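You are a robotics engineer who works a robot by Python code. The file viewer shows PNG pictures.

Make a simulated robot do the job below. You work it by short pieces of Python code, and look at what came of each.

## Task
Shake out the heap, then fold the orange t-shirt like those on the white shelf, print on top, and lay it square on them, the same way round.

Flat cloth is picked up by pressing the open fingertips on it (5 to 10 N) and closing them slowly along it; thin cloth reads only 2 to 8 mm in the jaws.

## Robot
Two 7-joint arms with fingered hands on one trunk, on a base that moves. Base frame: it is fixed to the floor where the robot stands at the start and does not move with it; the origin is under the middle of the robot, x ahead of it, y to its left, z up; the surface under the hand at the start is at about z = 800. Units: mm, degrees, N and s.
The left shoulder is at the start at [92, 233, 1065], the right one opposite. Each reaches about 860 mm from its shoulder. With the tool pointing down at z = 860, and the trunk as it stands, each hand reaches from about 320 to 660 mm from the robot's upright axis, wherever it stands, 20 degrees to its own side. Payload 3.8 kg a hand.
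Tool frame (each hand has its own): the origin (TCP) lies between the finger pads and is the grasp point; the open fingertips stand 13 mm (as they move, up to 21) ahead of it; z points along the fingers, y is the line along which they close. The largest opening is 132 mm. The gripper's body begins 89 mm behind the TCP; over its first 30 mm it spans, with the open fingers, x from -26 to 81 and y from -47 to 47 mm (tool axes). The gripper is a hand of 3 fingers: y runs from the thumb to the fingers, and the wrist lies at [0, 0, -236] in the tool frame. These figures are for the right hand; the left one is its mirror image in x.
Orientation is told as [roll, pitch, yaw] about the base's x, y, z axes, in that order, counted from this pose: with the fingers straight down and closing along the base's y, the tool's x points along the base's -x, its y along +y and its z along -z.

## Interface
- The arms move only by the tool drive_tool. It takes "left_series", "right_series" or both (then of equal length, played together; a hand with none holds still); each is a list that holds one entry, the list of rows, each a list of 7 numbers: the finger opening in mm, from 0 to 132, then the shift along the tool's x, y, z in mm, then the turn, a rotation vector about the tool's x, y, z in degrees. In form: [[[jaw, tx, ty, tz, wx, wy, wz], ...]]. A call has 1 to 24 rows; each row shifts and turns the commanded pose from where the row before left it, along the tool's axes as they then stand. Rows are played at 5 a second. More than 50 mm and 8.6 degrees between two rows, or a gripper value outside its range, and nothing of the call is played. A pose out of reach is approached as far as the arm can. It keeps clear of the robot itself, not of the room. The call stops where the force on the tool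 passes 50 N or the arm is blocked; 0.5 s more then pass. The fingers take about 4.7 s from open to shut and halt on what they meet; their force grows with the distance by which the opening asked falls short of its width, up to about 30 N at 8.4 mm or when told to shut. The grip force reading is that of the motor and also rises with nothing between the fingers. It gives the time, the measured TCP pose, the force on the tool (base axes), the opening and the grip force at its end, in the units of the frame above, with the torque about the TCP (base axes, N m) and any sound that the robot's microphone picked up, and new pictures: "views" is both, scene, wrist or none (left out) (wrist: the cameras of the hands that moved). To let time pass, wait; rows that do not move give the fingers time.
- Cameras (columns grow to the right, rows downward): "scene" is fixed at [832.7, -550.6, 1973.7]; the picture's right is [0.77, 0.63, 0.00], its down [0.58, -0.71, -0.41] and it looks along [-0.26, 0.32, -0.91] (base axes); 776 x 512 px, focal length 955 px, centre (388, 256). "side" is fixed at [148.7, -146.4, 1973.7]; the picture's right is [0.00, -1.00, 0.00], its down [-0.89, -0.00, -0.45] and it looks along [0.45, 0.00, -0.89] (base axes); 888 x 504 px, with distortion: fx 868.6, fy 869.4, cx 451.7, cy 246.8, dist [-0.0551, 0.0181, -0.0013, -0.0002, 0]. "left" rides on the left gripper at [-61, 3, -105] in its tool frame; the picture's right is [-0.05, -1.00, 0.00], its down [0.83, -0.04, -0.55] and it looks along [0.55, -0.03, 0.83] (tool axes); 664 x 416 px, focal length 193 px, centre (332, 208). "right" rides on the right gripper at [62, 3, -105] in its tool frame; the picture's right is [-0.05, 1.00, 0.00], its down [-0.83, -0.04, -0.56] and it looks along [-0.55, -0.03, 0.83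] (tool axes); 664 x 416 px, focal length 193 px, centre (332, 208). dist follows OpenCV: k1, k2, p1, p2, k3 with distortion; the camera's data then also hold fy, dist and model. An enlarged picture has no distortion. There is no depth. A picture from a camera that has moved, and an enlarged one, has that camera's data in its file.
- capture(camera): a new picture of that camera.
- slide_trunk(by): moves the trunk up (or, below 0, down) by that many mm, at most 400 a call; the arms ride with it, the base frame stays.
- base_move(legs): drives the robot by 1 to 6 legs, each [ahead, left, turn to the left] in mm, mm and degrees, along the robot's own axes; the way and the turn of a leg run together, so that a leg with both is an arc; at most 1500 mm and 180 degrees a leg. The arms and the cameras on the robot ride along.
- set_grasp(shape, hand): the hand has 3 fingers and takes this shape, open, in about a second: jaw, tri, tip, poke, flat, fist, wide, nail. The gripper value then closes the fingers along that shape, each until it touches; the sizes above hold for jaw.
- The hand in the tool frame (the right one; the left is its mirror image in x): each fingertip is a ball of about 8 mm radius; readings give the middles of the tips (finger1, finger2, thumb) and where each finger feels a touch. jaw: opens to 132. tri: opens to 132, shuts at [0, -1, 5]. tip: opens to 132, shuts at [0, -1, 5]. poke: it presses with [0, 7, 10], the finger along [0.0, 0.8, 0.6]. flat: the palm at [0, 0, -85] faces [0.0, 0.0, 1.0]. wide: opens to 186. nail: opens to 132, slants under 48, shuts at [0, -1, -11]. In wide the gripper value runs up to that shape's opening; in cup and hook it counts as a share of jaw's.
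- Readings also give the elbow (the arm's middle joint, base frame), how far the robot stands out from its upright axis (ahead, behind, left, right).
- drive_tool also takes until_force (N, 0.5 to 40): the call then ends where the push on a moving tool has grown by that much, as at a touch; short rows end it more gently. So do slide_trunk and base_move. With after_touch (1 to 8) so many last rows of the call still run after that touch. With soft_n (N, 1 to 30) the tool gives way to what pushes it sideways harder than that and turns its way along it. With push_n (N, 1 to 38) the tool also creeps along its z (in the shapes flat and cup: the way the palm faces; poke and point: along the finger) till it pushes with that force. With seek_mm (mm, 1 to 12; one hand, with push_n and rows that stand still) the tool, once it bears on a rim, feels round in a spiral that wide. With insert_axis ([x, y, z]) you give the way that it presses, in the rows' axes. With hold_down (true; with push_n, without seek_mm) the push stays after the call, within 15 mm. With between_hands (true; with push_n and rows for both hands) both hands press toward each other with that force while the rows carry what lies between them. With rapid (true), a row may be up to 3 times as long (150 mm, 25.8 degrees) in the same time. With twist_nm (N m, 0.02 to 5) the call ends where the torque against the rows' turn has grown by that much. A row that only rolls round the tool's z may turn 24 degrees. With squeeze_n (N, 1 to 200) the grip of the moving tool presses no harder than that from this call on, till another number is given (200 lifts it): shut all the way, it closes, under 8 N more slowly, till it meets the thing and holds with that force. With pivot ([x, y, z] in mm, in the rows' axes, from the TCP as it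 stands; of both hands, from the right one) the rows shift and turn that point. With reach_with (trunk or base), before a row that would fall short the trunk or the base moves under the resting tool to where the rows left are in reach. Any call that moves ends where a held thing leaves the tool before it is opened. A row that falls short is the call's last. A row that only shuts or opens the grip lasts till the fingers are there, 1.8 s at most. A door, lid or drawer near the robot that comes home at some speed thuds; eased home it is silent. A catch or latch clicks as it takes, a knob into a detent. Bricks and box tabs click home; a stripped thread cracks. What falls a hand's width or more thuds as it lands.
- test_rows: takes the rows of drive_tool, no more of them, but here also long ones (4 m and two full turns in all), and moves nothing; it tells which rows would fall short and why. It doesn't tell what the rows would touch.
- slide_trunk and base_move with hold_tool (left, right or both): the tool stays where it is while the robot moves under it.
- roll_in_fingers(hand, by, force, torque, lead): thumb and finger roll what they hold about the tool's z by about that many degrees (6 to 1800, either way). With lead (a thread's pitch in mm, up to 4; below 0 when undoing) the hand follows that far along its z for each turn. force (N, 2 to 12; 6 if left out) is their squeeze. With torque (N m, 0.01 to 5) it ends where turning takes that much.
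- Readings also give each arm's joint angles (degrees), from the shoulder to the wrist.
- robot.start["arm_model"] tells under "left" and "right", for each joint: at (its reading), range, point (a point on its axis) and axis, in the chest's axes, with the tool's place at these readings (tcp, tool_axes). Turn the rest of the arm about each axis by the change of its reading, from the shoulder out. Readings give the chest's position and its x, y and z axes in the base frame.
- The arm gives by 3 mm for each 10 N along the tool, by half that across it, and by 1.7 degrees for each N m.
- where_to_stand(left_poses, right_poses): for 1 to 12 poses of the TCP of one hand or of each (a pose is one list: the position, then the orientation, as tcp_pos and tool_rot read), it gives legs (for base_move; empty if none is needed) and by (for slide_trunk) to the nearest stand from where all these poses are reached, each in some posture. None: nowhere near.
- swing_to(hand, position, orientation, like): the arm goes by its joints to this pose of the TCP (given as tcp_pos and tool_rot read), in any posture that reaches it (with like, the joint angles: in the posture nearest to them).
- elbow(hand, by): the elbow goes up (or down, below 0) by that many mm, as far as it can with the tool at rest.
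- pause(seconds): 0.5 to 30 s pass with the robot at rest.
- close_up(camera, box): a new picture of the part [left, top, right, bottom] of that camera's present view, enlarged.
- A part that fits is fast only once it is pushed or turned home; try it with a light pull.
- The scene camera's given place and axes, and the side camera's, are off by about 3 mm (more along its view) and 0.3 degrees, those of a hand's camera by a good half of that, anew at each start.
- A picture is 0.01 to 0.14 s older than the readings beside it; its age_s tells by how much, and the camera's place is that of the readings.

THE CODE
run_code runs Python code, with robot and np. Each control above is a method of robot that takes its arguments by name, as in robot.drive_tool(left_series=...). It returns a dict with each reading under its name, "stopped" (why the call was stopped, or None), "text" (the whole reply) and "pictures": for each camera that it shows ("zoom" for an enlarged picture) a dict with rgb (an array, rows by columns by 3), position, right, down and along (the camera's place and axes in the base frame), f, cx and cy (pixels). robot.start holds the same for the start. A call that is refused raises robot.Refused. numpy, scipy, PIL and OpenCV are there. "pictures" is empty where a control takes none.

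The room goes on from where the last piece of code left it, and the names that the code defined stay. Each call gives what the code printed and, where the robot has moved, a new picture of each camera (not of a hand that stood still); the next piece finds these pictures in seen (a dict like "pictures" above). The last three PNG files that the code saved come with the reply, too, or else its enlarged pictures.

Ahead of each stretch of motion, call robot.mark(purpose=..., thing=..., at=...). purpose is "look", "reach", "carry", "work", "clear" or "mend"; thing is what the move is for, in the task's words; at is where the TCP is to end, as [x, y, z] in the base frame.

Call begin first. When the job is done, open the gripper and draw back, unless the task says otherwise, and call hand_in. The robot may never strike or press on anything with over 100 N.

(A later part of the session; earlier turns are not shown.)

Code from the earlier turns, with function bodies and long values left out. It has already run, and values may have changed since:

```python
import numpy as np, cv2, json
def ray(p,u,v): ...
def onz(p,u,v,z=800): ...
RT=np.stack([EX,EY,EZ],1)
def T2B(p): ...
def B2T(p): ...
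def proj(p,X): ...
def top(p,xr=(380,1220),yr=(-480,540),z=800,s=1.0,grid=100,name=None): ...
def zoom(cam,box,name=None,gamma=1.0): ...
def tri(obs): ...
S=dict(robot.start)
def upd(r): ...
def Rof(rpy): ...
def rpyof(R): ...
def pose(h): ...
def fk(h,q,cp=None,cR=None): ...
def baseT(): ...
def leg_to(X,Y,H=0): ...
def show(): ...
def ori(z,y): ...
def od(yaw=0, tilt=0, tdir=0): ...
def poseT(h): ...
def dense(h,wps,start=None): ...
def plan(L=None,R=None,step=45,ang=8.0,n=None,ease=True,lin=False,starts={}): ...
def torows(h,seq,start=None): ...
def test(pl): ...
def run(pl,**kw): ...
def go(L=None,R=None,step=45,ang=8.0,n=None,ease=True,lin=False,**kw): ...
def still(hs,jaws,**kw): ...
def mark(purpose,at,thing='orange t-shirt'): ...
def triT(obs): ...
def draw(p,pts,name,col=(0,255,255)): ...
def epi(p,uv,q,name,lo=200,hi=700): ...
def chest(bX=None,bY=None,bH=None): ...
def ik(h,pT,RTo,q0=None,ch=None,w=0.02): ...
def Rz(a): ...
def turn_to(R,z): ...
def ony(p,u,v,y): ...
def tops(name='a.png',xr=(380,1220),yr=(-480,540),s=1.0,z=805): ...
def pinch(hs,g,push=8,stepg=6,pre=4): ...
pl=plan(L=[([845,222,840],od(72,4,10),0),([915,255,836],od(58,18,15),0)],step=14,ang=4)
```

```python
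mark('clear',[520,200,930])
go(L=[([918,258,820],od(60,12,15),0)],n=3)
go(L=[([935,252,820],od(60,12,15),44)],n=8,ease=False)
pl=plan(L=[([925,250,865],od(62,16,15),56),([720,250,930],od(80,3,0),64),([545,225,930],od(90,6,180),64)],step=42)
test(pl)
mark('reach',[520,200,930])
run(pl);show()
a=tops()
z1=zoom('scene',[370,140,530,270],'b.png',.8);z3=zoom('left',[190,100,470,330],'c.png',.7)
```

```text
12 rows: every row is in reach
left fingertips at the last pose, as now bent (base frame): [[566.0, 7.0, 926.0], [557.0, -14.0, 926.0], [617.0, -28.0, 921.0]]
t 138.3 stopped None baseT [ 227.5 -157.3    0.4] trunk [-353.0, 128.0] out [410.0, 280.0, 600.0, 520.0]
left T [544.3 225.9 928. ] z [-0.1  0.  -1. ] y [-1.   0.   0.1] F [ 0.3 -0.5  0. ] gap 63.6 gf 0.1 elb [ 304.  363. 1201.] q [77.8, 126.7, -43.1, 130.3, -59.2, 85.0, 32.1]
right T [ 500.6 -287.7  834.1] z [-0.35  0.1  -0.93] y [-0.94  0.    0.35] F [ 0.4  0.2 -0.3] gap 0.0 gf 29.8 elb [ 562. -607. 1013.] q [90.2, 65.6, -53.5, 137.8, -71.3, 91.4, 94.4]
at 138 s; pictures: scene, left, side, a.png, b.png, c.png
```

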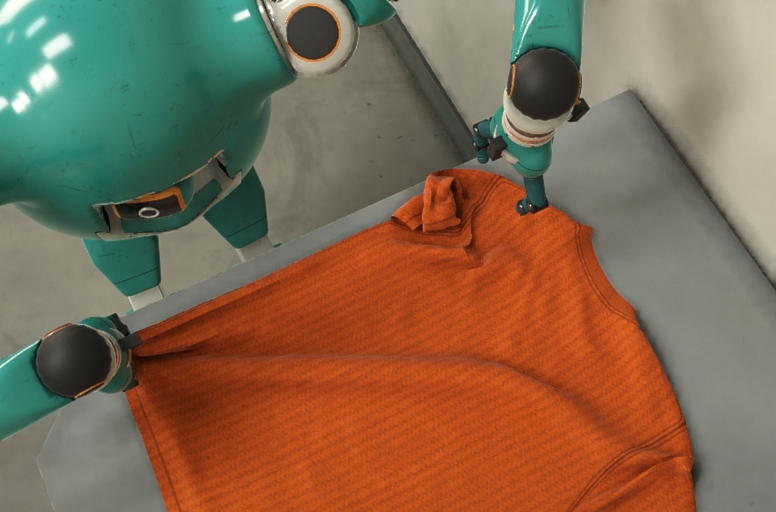

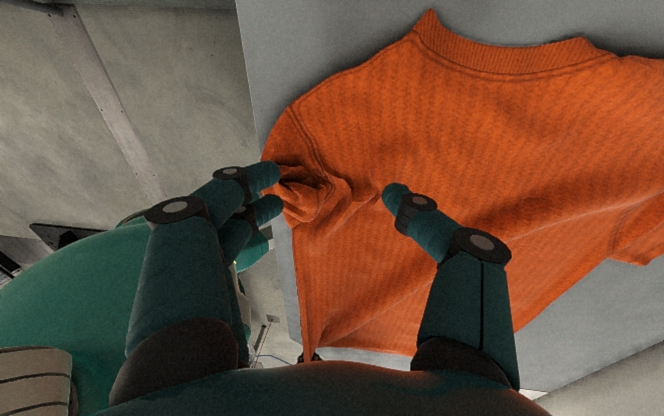

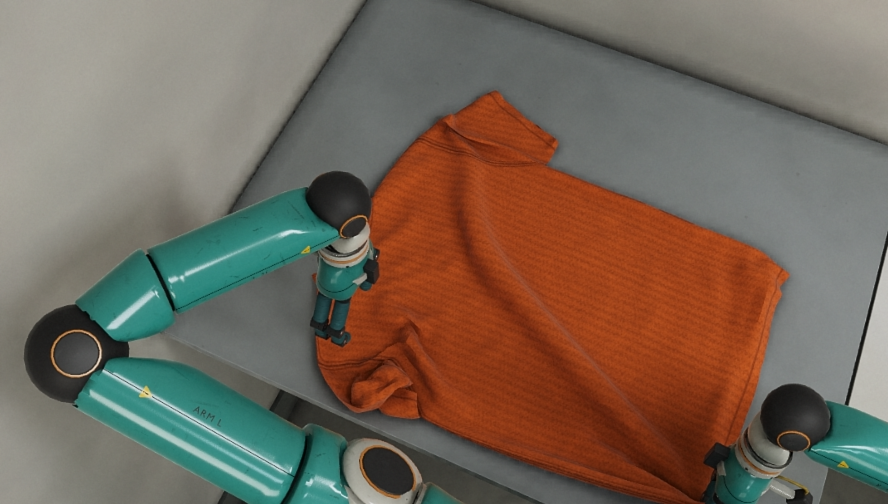

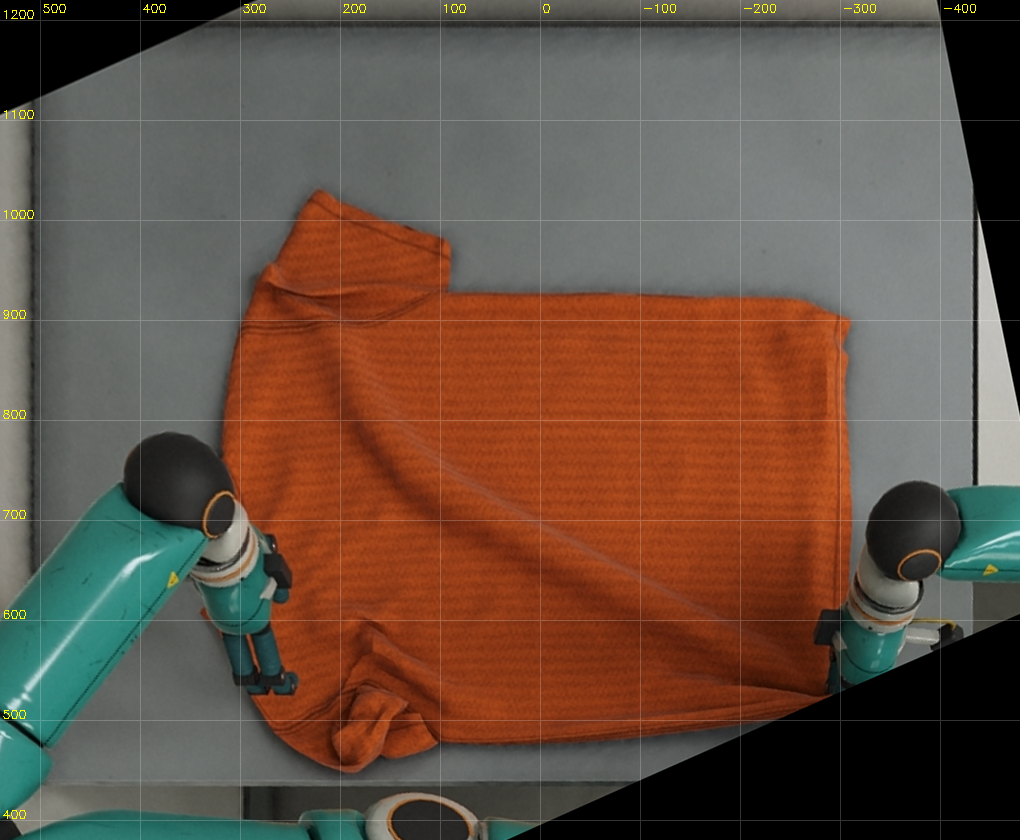

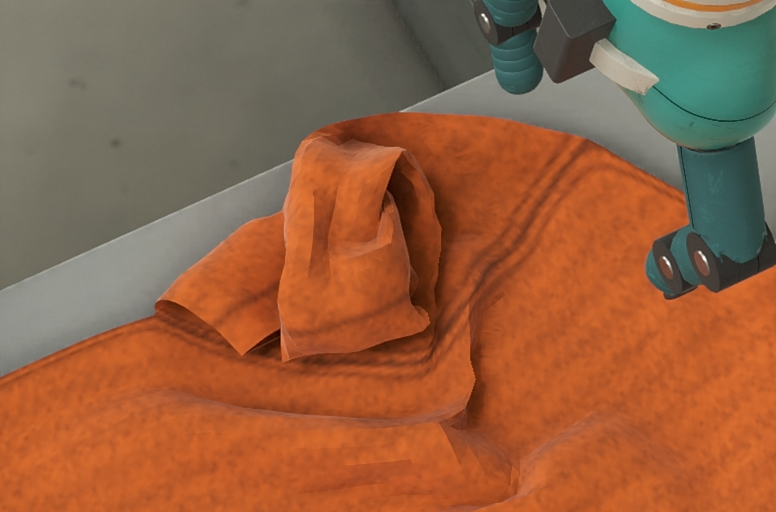

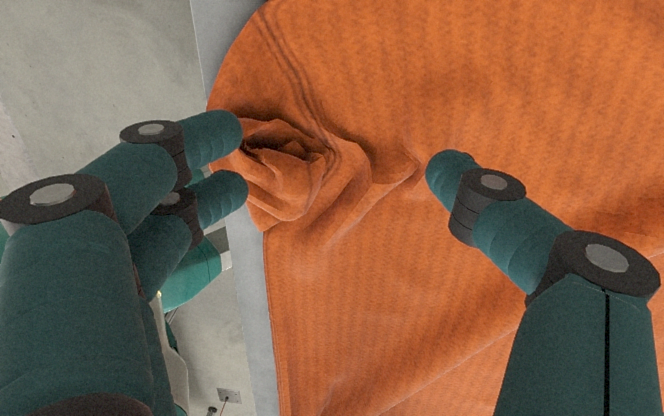

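```python
z4=zoom('side',[320,330,450,430],'a.png',.7)
z3=zoom('left',[250,130,370,240],'b.png',.7)
z1=zoom('scene',[380,160,490,250],'c.png',.8)
```

```text
at 138 s; pictures: a.png, b.png, c.png
```

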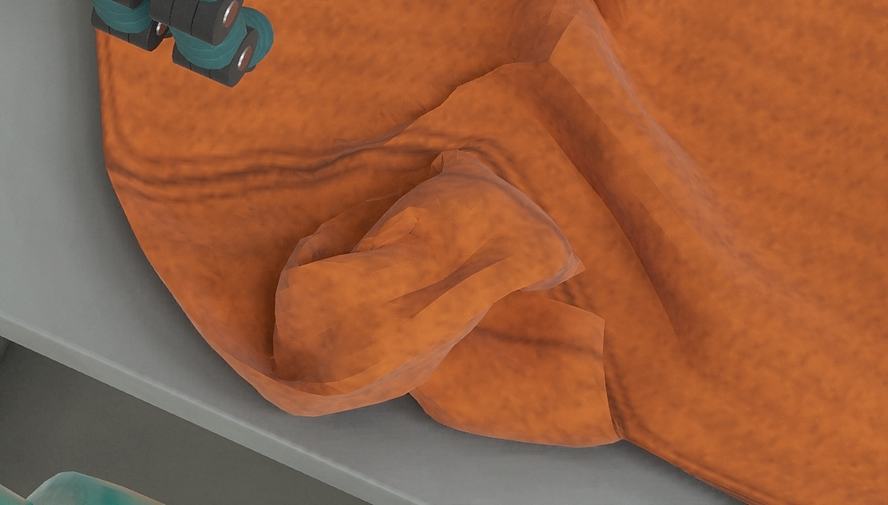

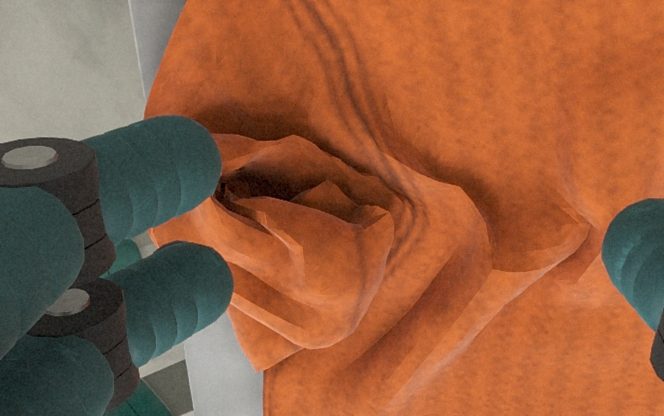

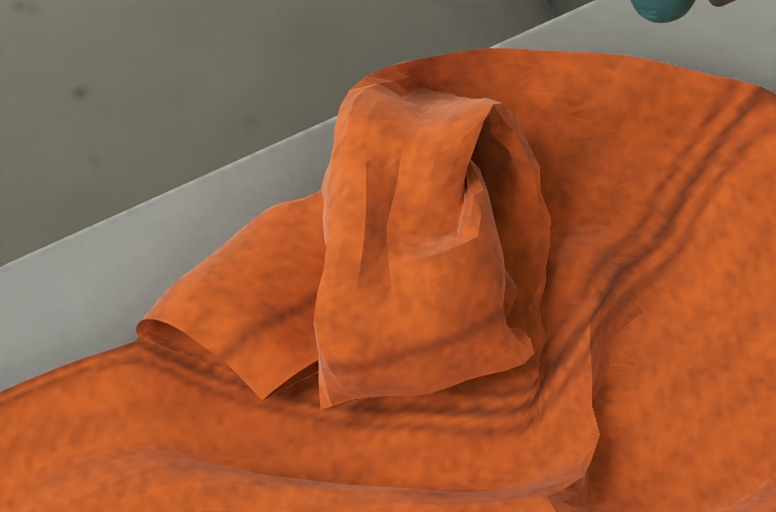

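```python
print('cuff a',triT([(z1,322,407),(z4,584,268)]))
print('cuff b',triT([(z1,533,345),(z4,450,152),(z3,388,212)]))
print('crest',triT([(z1,495,102),(z4,290,268)]))
print('mid',triT([(z1,478,232),(z4,418,212),(z3,303,255)]))
print('under corner',triT([(z1,263,398),(z4,604,320)]))
print('underarm',triT([(z1,137,330),(z4,622,437)]))
print('shoulder',triT([(z1,762,90),(z4,107,170)]))
print('sleeve fold',triT([(z1,365,78),(z4,300,412)]))
```

```text
cuff a (array([513., 127., 823.]), array([1., 1.]))
cuff b (array([525., 178., 825.]), array([3.9, 2.7, 3.3]))
crest (array([472., 193., 852.]), array([1.4, 1.4]))
mid (array([502., 173., 846.]), array([3.2, 1.5, 2.8]))
under corner (array([503., 117., 819.]), array([0.8, 0.8]))
underarm (array([474.,  98., 821.]), array([1., 1.]))
shoulder (array([484., 261., 822.]), array([0.3, 0.3]))
sleeve fold (array([443., 177., 831.]), array([2.6, 2.6]))
at 138 s; pictures: none, as the robot has not moved
```

```python
ch=chest(240,-60,0)
for X in (900,930,950,970,990):
    q,e1,e2,el=ik('left',(X,170,811),od(0),[90,60,-50,60,-97,97,-60],ch);print(X,q.round(),round(e1,1),round(e2,1),el.round())
for X in (880,900,930):
    q,e1,e2,el=ik('right',(X,-275,811),od(180),[90,60,-50,60,-97,97,60],ch);print(X,q.round(),round(e1,1),round(e2,1),el.round())
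def rp(p,R): return T2B(p).tolist()+rpyof(RT@R).tolist()
print(robot.where_to_stand(left_poses=[rp((1000,170,811),od(0))],right_poses=[rp((895,-275,811),od(180))])['text'])
```

```text
900 [105.  52. -64.  60. -96.  92. -59.] 0.0 0.0 [ 630.  299. 1038.]
930 [108.  44. -64.  44. -98.  92. -67.] 0.0 0.0 [ 644.  258. 1039.]
950 [ 111.   37.  -63.   27. -100.   92.  -76.] 0.0 0.0 [ 654.  212. 1044.]
970 [115.  30. -71.  11. -94.  88. -84.] 8.4 1.4 [ 657.  171. 1053.]
990 [115.  30. -77.  11. -88.  85. -84.] 20.3 3.3 [ 657.  171. 1053.]
880 [105.  52. -66.  67. -94.  92. -53.] 0.0 0.0 [ 625. -431. 1040.]
900 [107.  49. -66.  58. -95.  92. -57.] 0.0 0.0 [ 634. -411. 1040.]
930 [109.  41. -66.  42. -97.  92. -66.] 0.0 0.0 [ 646. -369. 1042.]
legs: [[150.0, 75.0, 0.0]]
by: 100.0
at 138 s; pictures: scene, side
```

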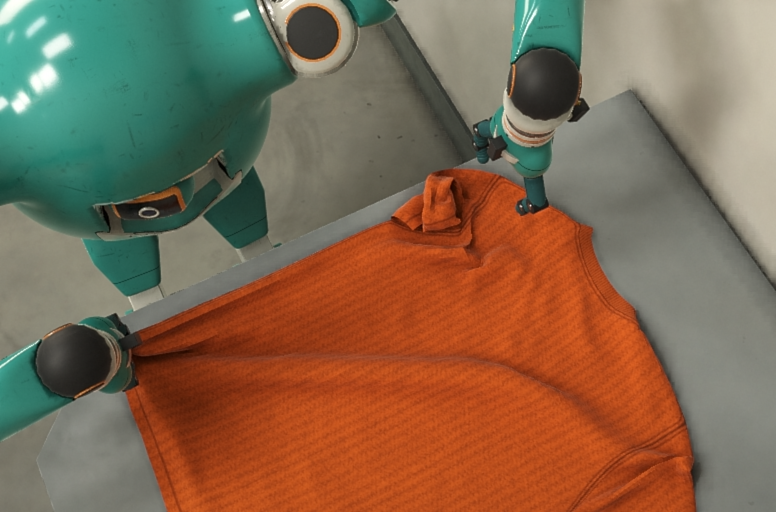

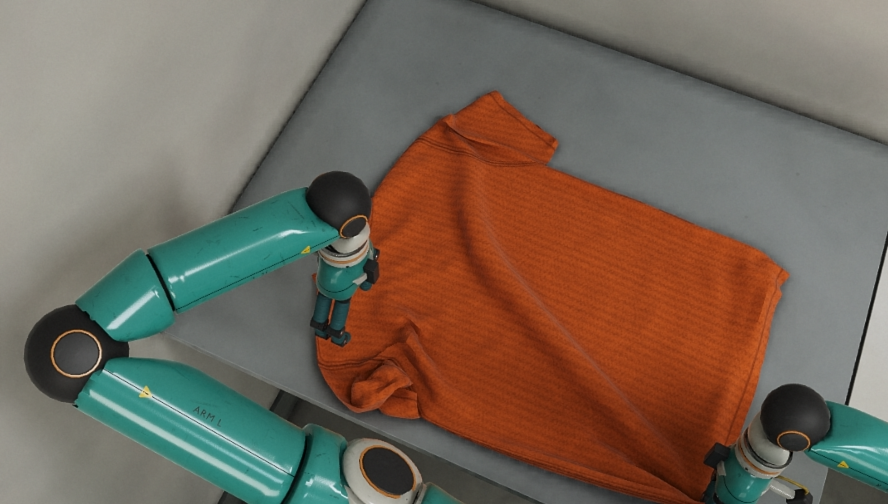

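```python
mark('reach',[503,160,828])
r=upd(robot.base_move(legs=[leg_to(100,-130,0)],hold_tool='both'));show()
pl=plan(L=[([510,170,895],od(135),68),([502,162,862],od(150),68)],step=15)
test(pl);run(pl);show()
z1=zoom('scene',[370,130,530,260],'b.png',.8);z3=zoom('left',[190,70,470,300],'c.png',.7)
```

```text
t 141.5 stopped None baseT [  98.4 -134.9   -0.2] trunk [-354.0, 128.0] out [540.0, 280.0, 590.0, 500.0]
left T [544.5 225.5 928. ] z [-0.1   0.01 -1.  ] y [-1.   0.   0.1] F [ 0.2 -0.5 -0.2] gap 63.6 gf 0.1 elb [ 332.  392. 1090.] q [84.0, 91.9, -35.9, 108.1, -75.7, 107.9, 42.1]
right T [ 500.7 -288.5  834.1] z [-0.35  0.1  -0.93] y [-0.94  0.    0.35] F [ 0.1  0.3 -0.2] gap 0.0 gf 30.1 elb [ 439. -571. 1015.] q [92.2, 63.7, -53.6, 111.5, -73.0, 100.2, 71.5]
10 rows: every row is in reach
left fingertips at the last pose, as now bent (base frame): [[485.0, -71.0, 857.0], [499.0, -90.0, 857.0], [557.0, -33.0, 858.0]]
t 144.3 stopped None baseT [  98.3 -134.9   -0.2] trunk [-354.0, 128.0] out [540.0, 280.0, 600.0, 500.0]
left T [501.4 161.5 862.1] z [-0.  0. -1.] y [-0.5  -0.86 -0.  ] F [-0.  -0.4 -0.3] gap 66.6 gf 0.0 elb [ 320.  398. 1083.] q [77.9, 93.5, -38.9, 128.7, -81.0, 92.2, 118.0]
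right T [ 500.2 -288.6  834.3] z [-0.35  0.1  -0.93] y [-0.94  0.    0.35] F [-0.   0.1 -0.1] gap 0.0 gf 30.2 elb [ 439. -571. 1015.] q [92.2, 63.7, -53.6, 111.5, -73.0, 100.2, 71.5]
at 144 s; pictures: scene, left, side, b.png, c.png
```

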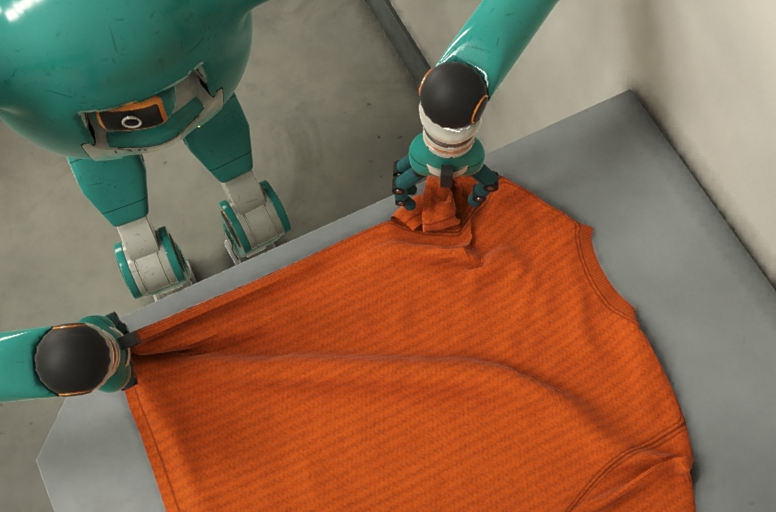

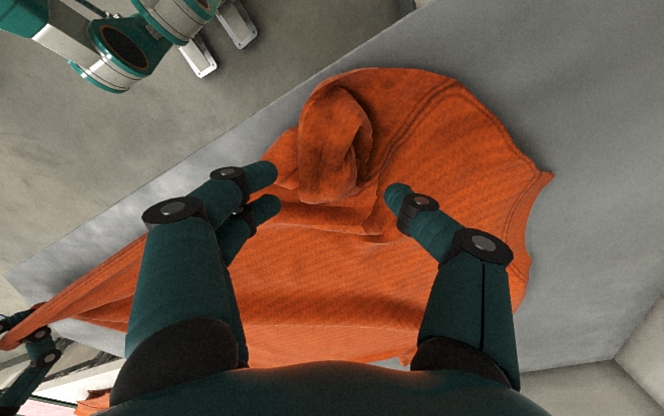

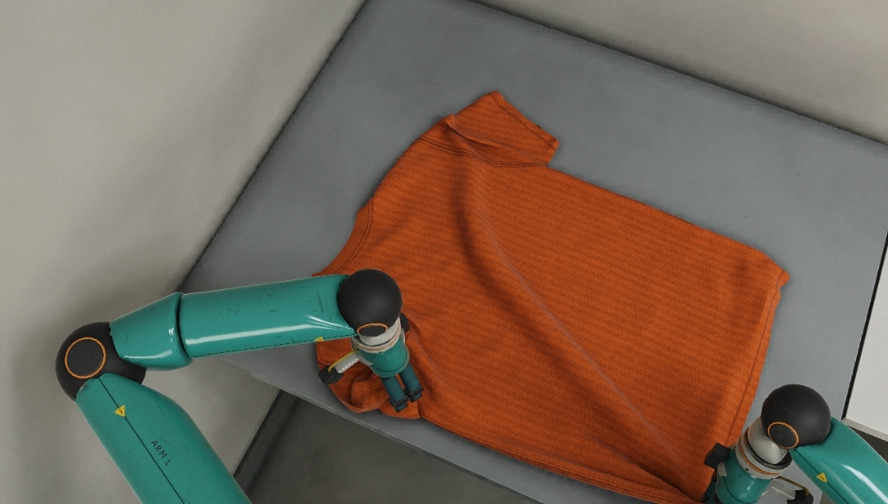

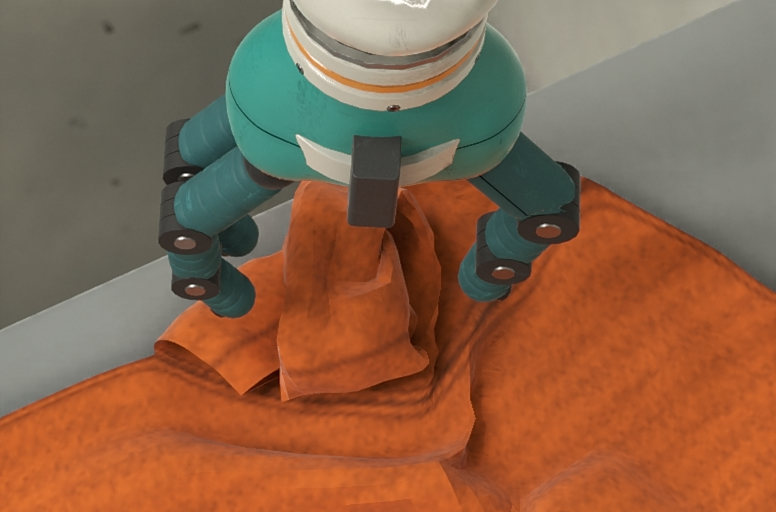

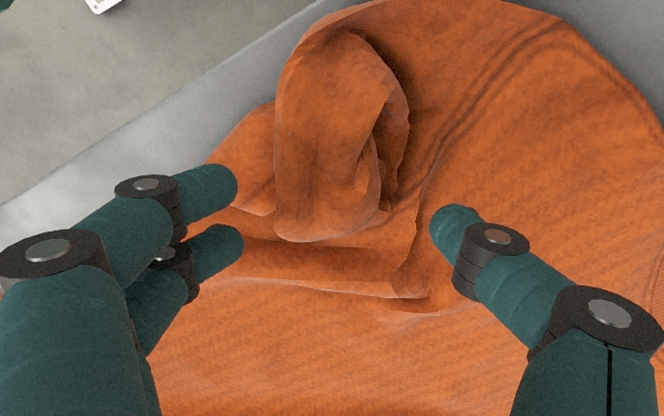

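```python
go(L=[([497,163,826],od(150),66)],step=12)
still(['left'],[50,34,18,0,0]);show();print(S['left_fingertips'])
z1=zoom('scene',[370,130,530,260],'b.png',.8);z3=zoom('left',[190,70,470,300],'c.png',.7)
```

```text
t 147.9 stopped None baseT [  98.2 -134.8   -0.2] trunk [-354.0, 128.0] out [540.0, 280.0, 600.0, 500.0]
left T [497.4 163.8 826.3] z [ 0.01 -0.   -1.  ] y [-0.5  -0.87 -0.  ] F [ 0.1 -0.5 -0.2] gap 14.7 gf 30.0 elb [ 315.  401. 1074.] q [72.9, 93.6, -40.8, 130.3, -85.9, 87.1, 118.5]
right T [ 500.1 -288.4  834.2] z [-0.35  0.1  -0.93] y [-0.94  0.    0.35] F [-0.2  0.2 -0.2] gap 0.0 gf 29.9 elb [ 439. -571. 1015.] q [92.2, 63.7, -53.6, 111.5, -73.0, 100.2, 71.5]
[[-11.9, 11.2, 2.8], [12.4, 10.3, 3.4], [0.4, -7.4, -0.3]]
at 148 s; pictures: scene, left, side, b.png, c.png
```

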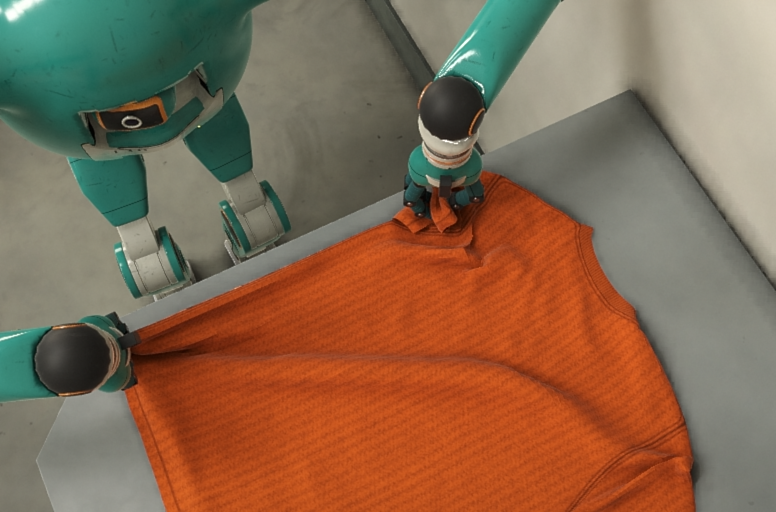

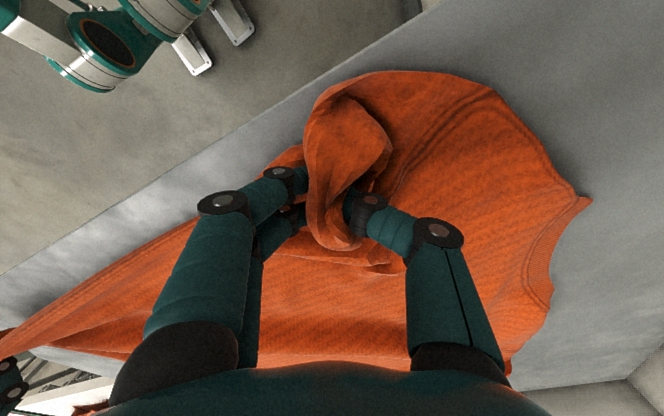

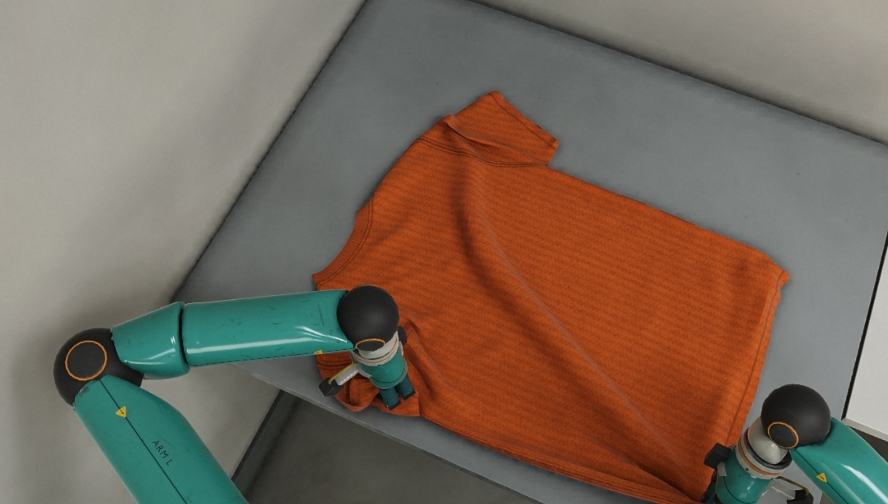

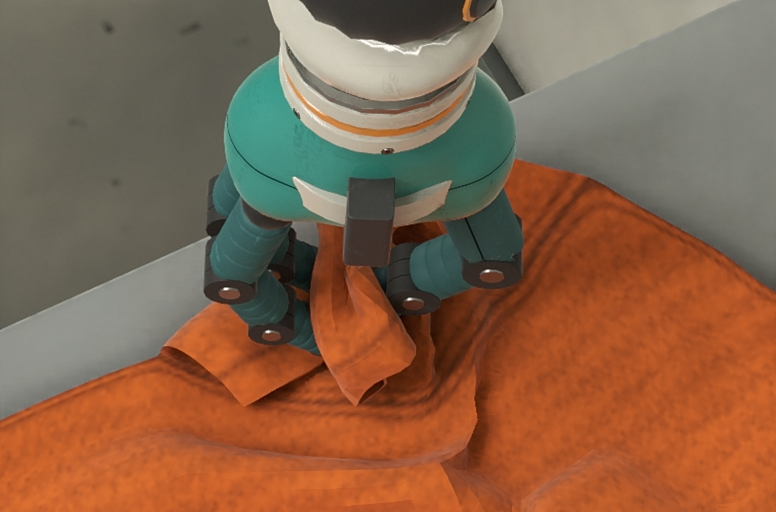

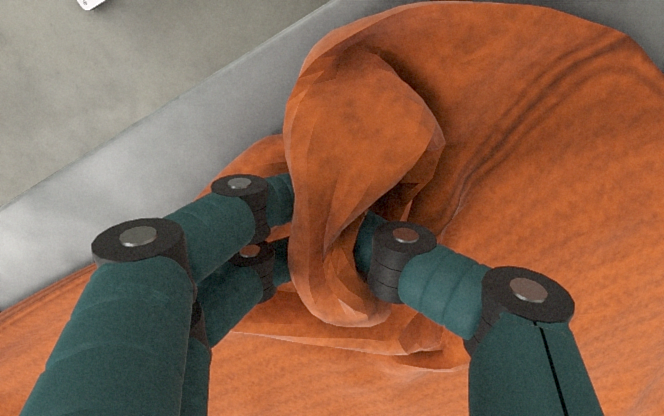

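```python
pl=plan(L=[([480,170,880],od(152,3,180),0),([435,195,885],od(158,10,180),0),([395,212,848],od(162,16,180),0)],step=18)
test(pl)
mark('work',[395,212,848])
run(pl);show()
a=tops(xr=(300,1140))
```

```text
11 rows: every row is in reach
left fingertips at the last pose, as now bent (base frame): [[430.0, 32.0, 849.0], [448.0, 17.0, 843.0], [452.0, 37.0, 849.0]]
t 150.5 stopped None baseT [  98.2 -134.8   -0.2] trunk [-354.0, 128.0] out [540.0, 280.0, 620.0, 500.0]
left T [394.5 211.2 848.3] z [-0.28 -0.   -0.96] y [-0.3  -0.95  0.09] F [ 0.8 -2.7 -0.4] gap 11.4 gf 30.1 elb [ 246.  407. 1146.] q [67.1, 111.7, -41.2, 134.2, -66.2, 86.1, 118.0]
right T [ 499.9 -288.   834.1] z [-0.35  0.1  -0.93] y [-0.94  0.    0.35] F [-0.8  2.4 -0.2] gap 0.0 gf 30.1 elb [ 439. -571. 1015.] q [92.2, 63.6, -53.6, 111.5, -73.0, 100.2, 71.6]
at 151 s; pictures: scene, left, side, a.png
```

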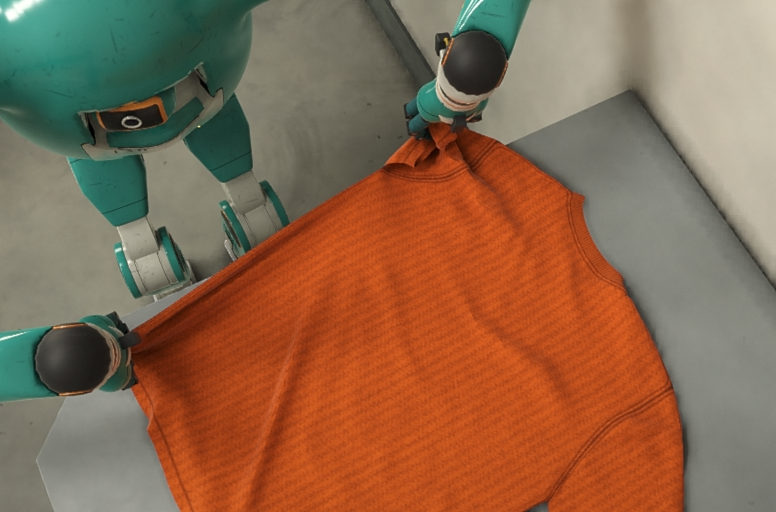

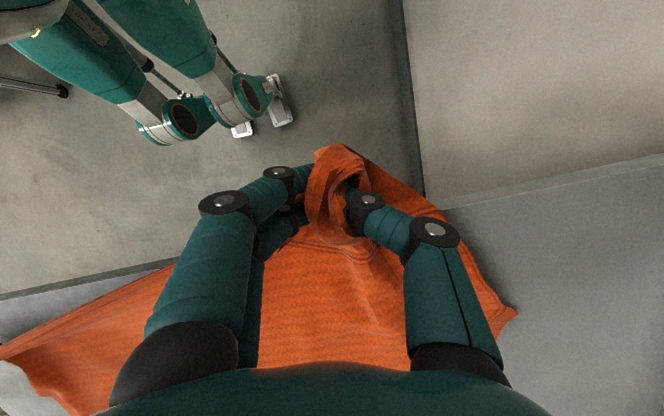

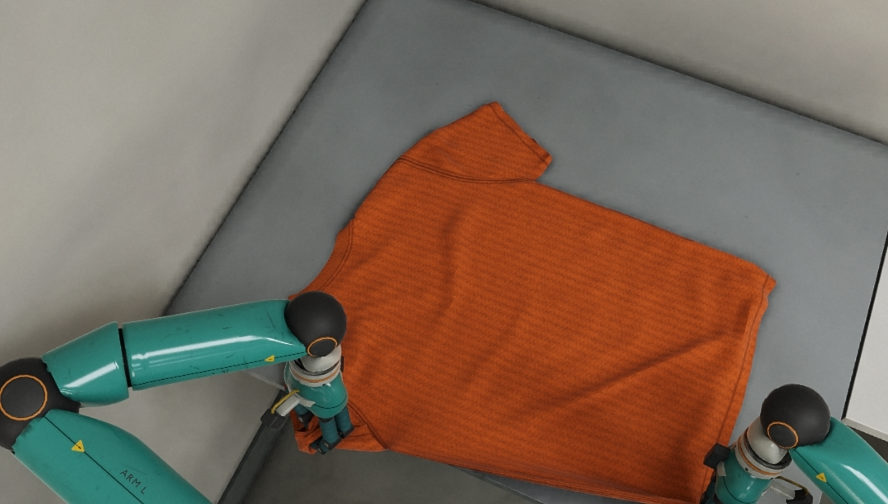

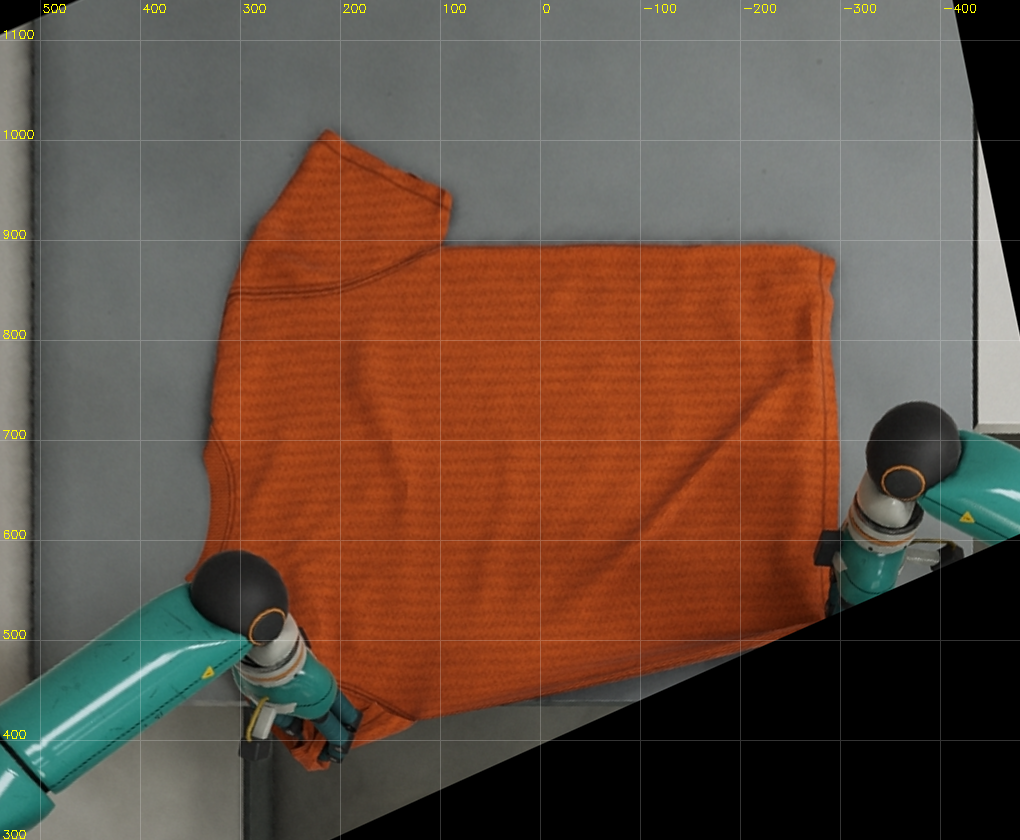

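```python
mark('work',[415,-280,836])
go(R=[([448,-281,836],None,0)],step=14)
r=upd(robot.base_move(legs=[leg_to(66,-135,-0.2)]));show()
a=tops(xr=(300,1140))
b=robot.capture(camera='scene')['pictures']['scene'];top(b,(300,1140),(-480,540),805,name='b.png')
```

```text
t 153.6 stopped None baseT [  63.7 -132.    -0.2] trunk [-354.0, 128.0] out [490.0, 280.0, 620.0, 520.0]
left T [362.2 211.7 848.3] z [-0.28 -0.   -0.96] y [-0.3  -0.95  0.09] F [-0.1 -1.5 -0.7] gap 11.4 gf 29.7 elb [ 215.  407. 1146.] q [67.1, 111.7, -41.1, 134.1, -66.2, 86.2, 118.0]
right T [ 416.3 -281.2  836.2] z [-0.35  0.1  -0.93] y [-0.94  0.    0.35] F [-0.4  0.7 -0.1] gap 0.0 gf 29.5 elb [ 397. -582. 1016.] q [90.4, 66.0, -52.5, 122.9, -71.3, 97.1, 79.8]
at 154 s; pictures: scene, right, left, side, a.png, b.png
```

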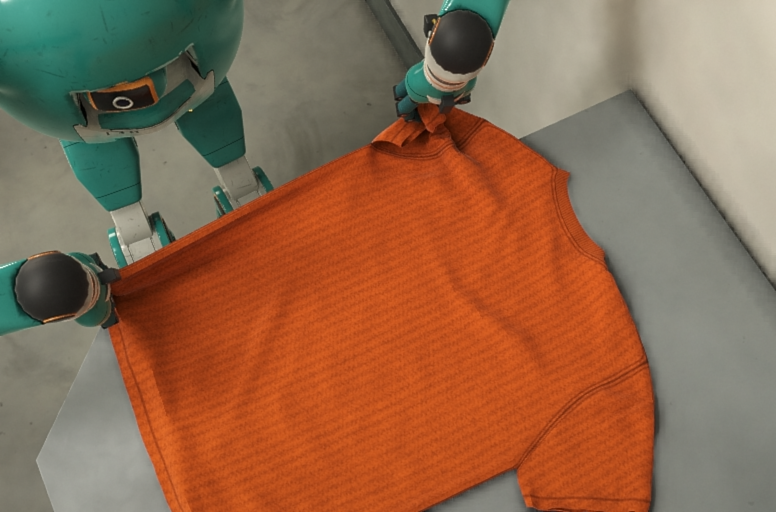

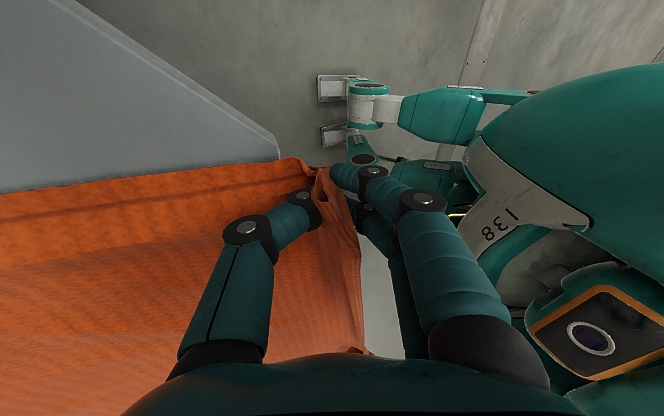

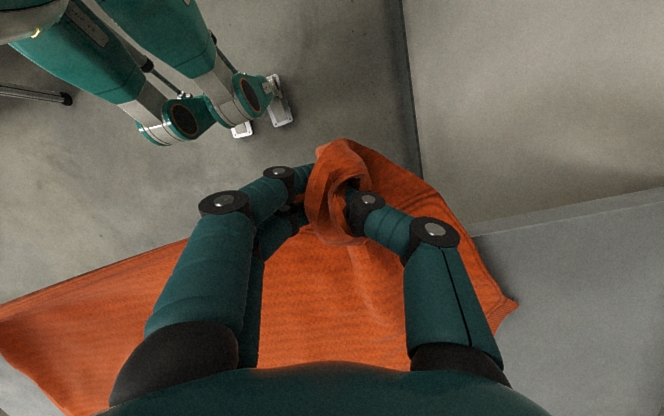

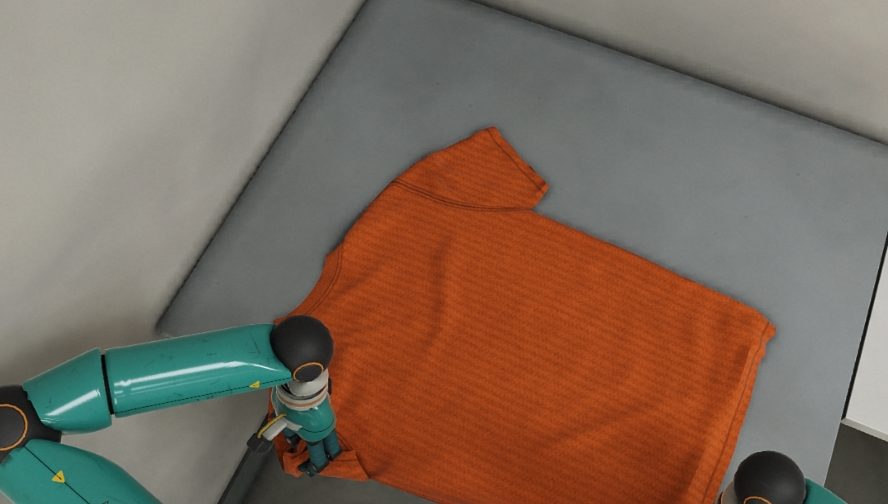

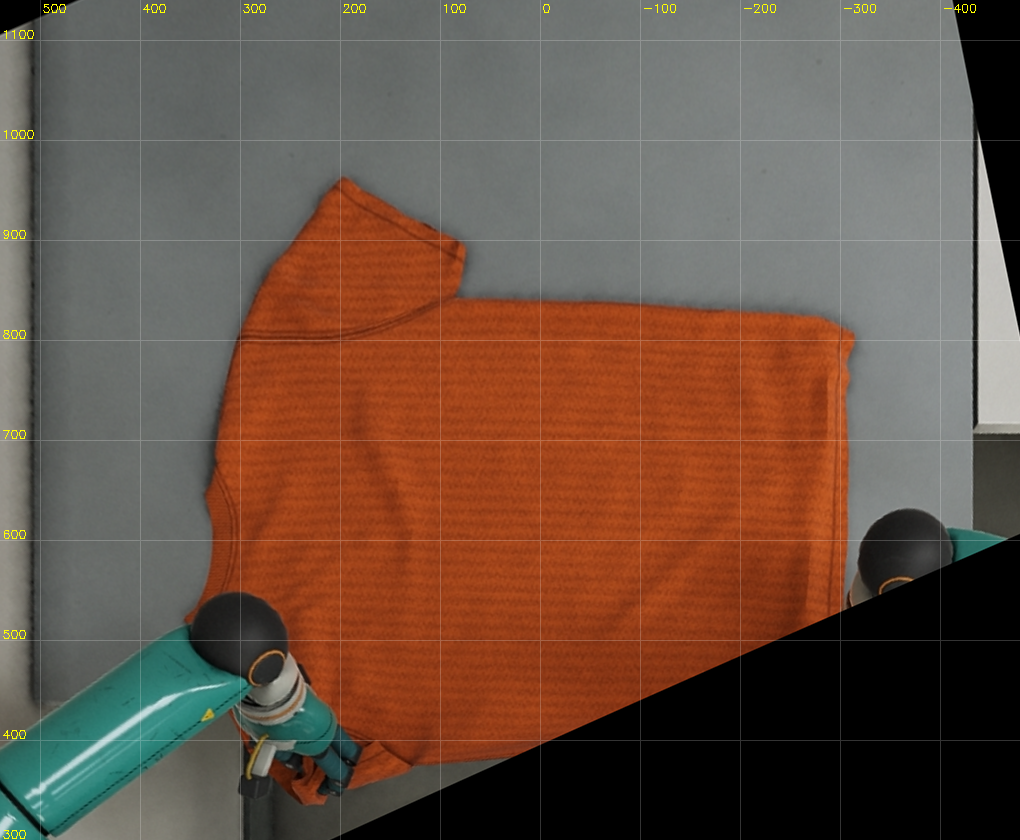

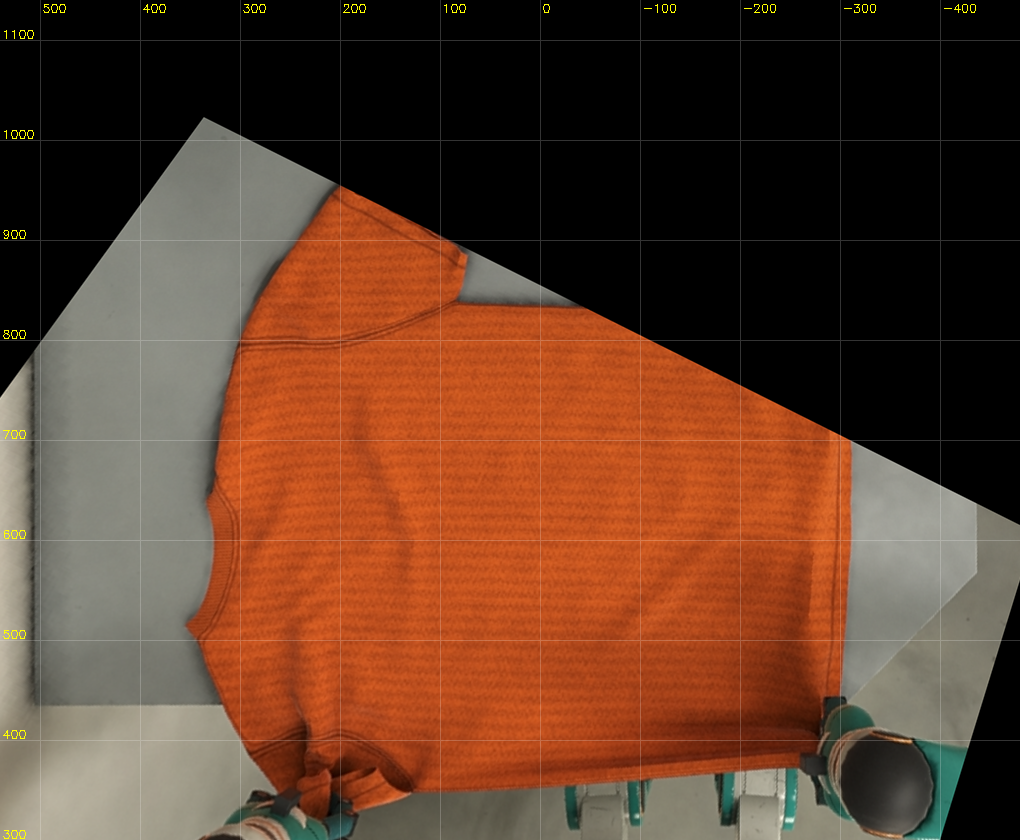

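```python
pR,RR=poseT('right')
Lw=[([395,210,880],od(160,14,180),0),([462,208,897],od(157,10,180),0),([530,207,875],od(154,8,180),0),([568,206,838],od(152,8,180),0)]
Rw=[([435,-282,853],RR,0),([465,-283,860],RR,0),([495,-284,850],RR,0),([513,-284,834],RR,0)]
pl=plan(L=Lw,R=Rw,step=18)
test(pl);print([round(np.linalg.norm(a[0]-b[0])) for a,b in zip(pl['left'],pl['right'])])
mark('work',[568,206,838])
run(pl);show()
def tops2(xr=(380,1020),yr=(-420,440),s=1.2,z=810):
    a=robot.capture(camera='side')['pictures']['side'];top(a,xr,yr,z,s,grid=50,name='a.png')
    b=robot.capture(camera='scene')['pictures']['scene'];top(b,xr,yr,z,s,grid=50,name='b.png')
    return a,b
a,b=tops2()
```

```text
15 rows: every row is in reach
left fingertips at the last pose, as now bent (base frame): [[585.0, -42.0, 836.0], [602.0, -59.0, 833.0], [607.0, -40.0, 838.0]]
right fingertips at the last pose, as now bent (base frame): [[340.0, -476.0, 830.0], [351.0, -455.0, 831.0], [356.0, -470.0, 827.0]]
[496, 495, 494, 494, 493, 493, 492, 492, 492, 493, 493, 493, 493, 493, 493]
t 157.0 stopped None baseT [  63.4 -132.    -0.2] trunk [-354.0, 128.0] out [590.0, 280.0, 570.0, 480.0]
left T [567.7 206.  838.1] z [-0.14  0.   -0.99] y [-0.46 -0.88  0.06] F [-0.5 -1.1 -0.5] gap 11.4 gf 30.0 elb [ 350.  364. 1043.] q [85.0, 79.5, -46.7, 97.0, -85.9, 102.2, 101.0]
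right T [ 512.  -284.2  834.2] z [-0.35  0.1  -0.93] y [-0.94  0.    0.35] F [-0.   0.5 -0.3] gap 0.0 gf 29.8 elb [ 424. -550. 1024.] q [97.0, 60.3, -57.9, 100.5, -73.6, 101.0, 65.0]
at 157 s; pictures: scene, right, left, side, a.png, b.png
```

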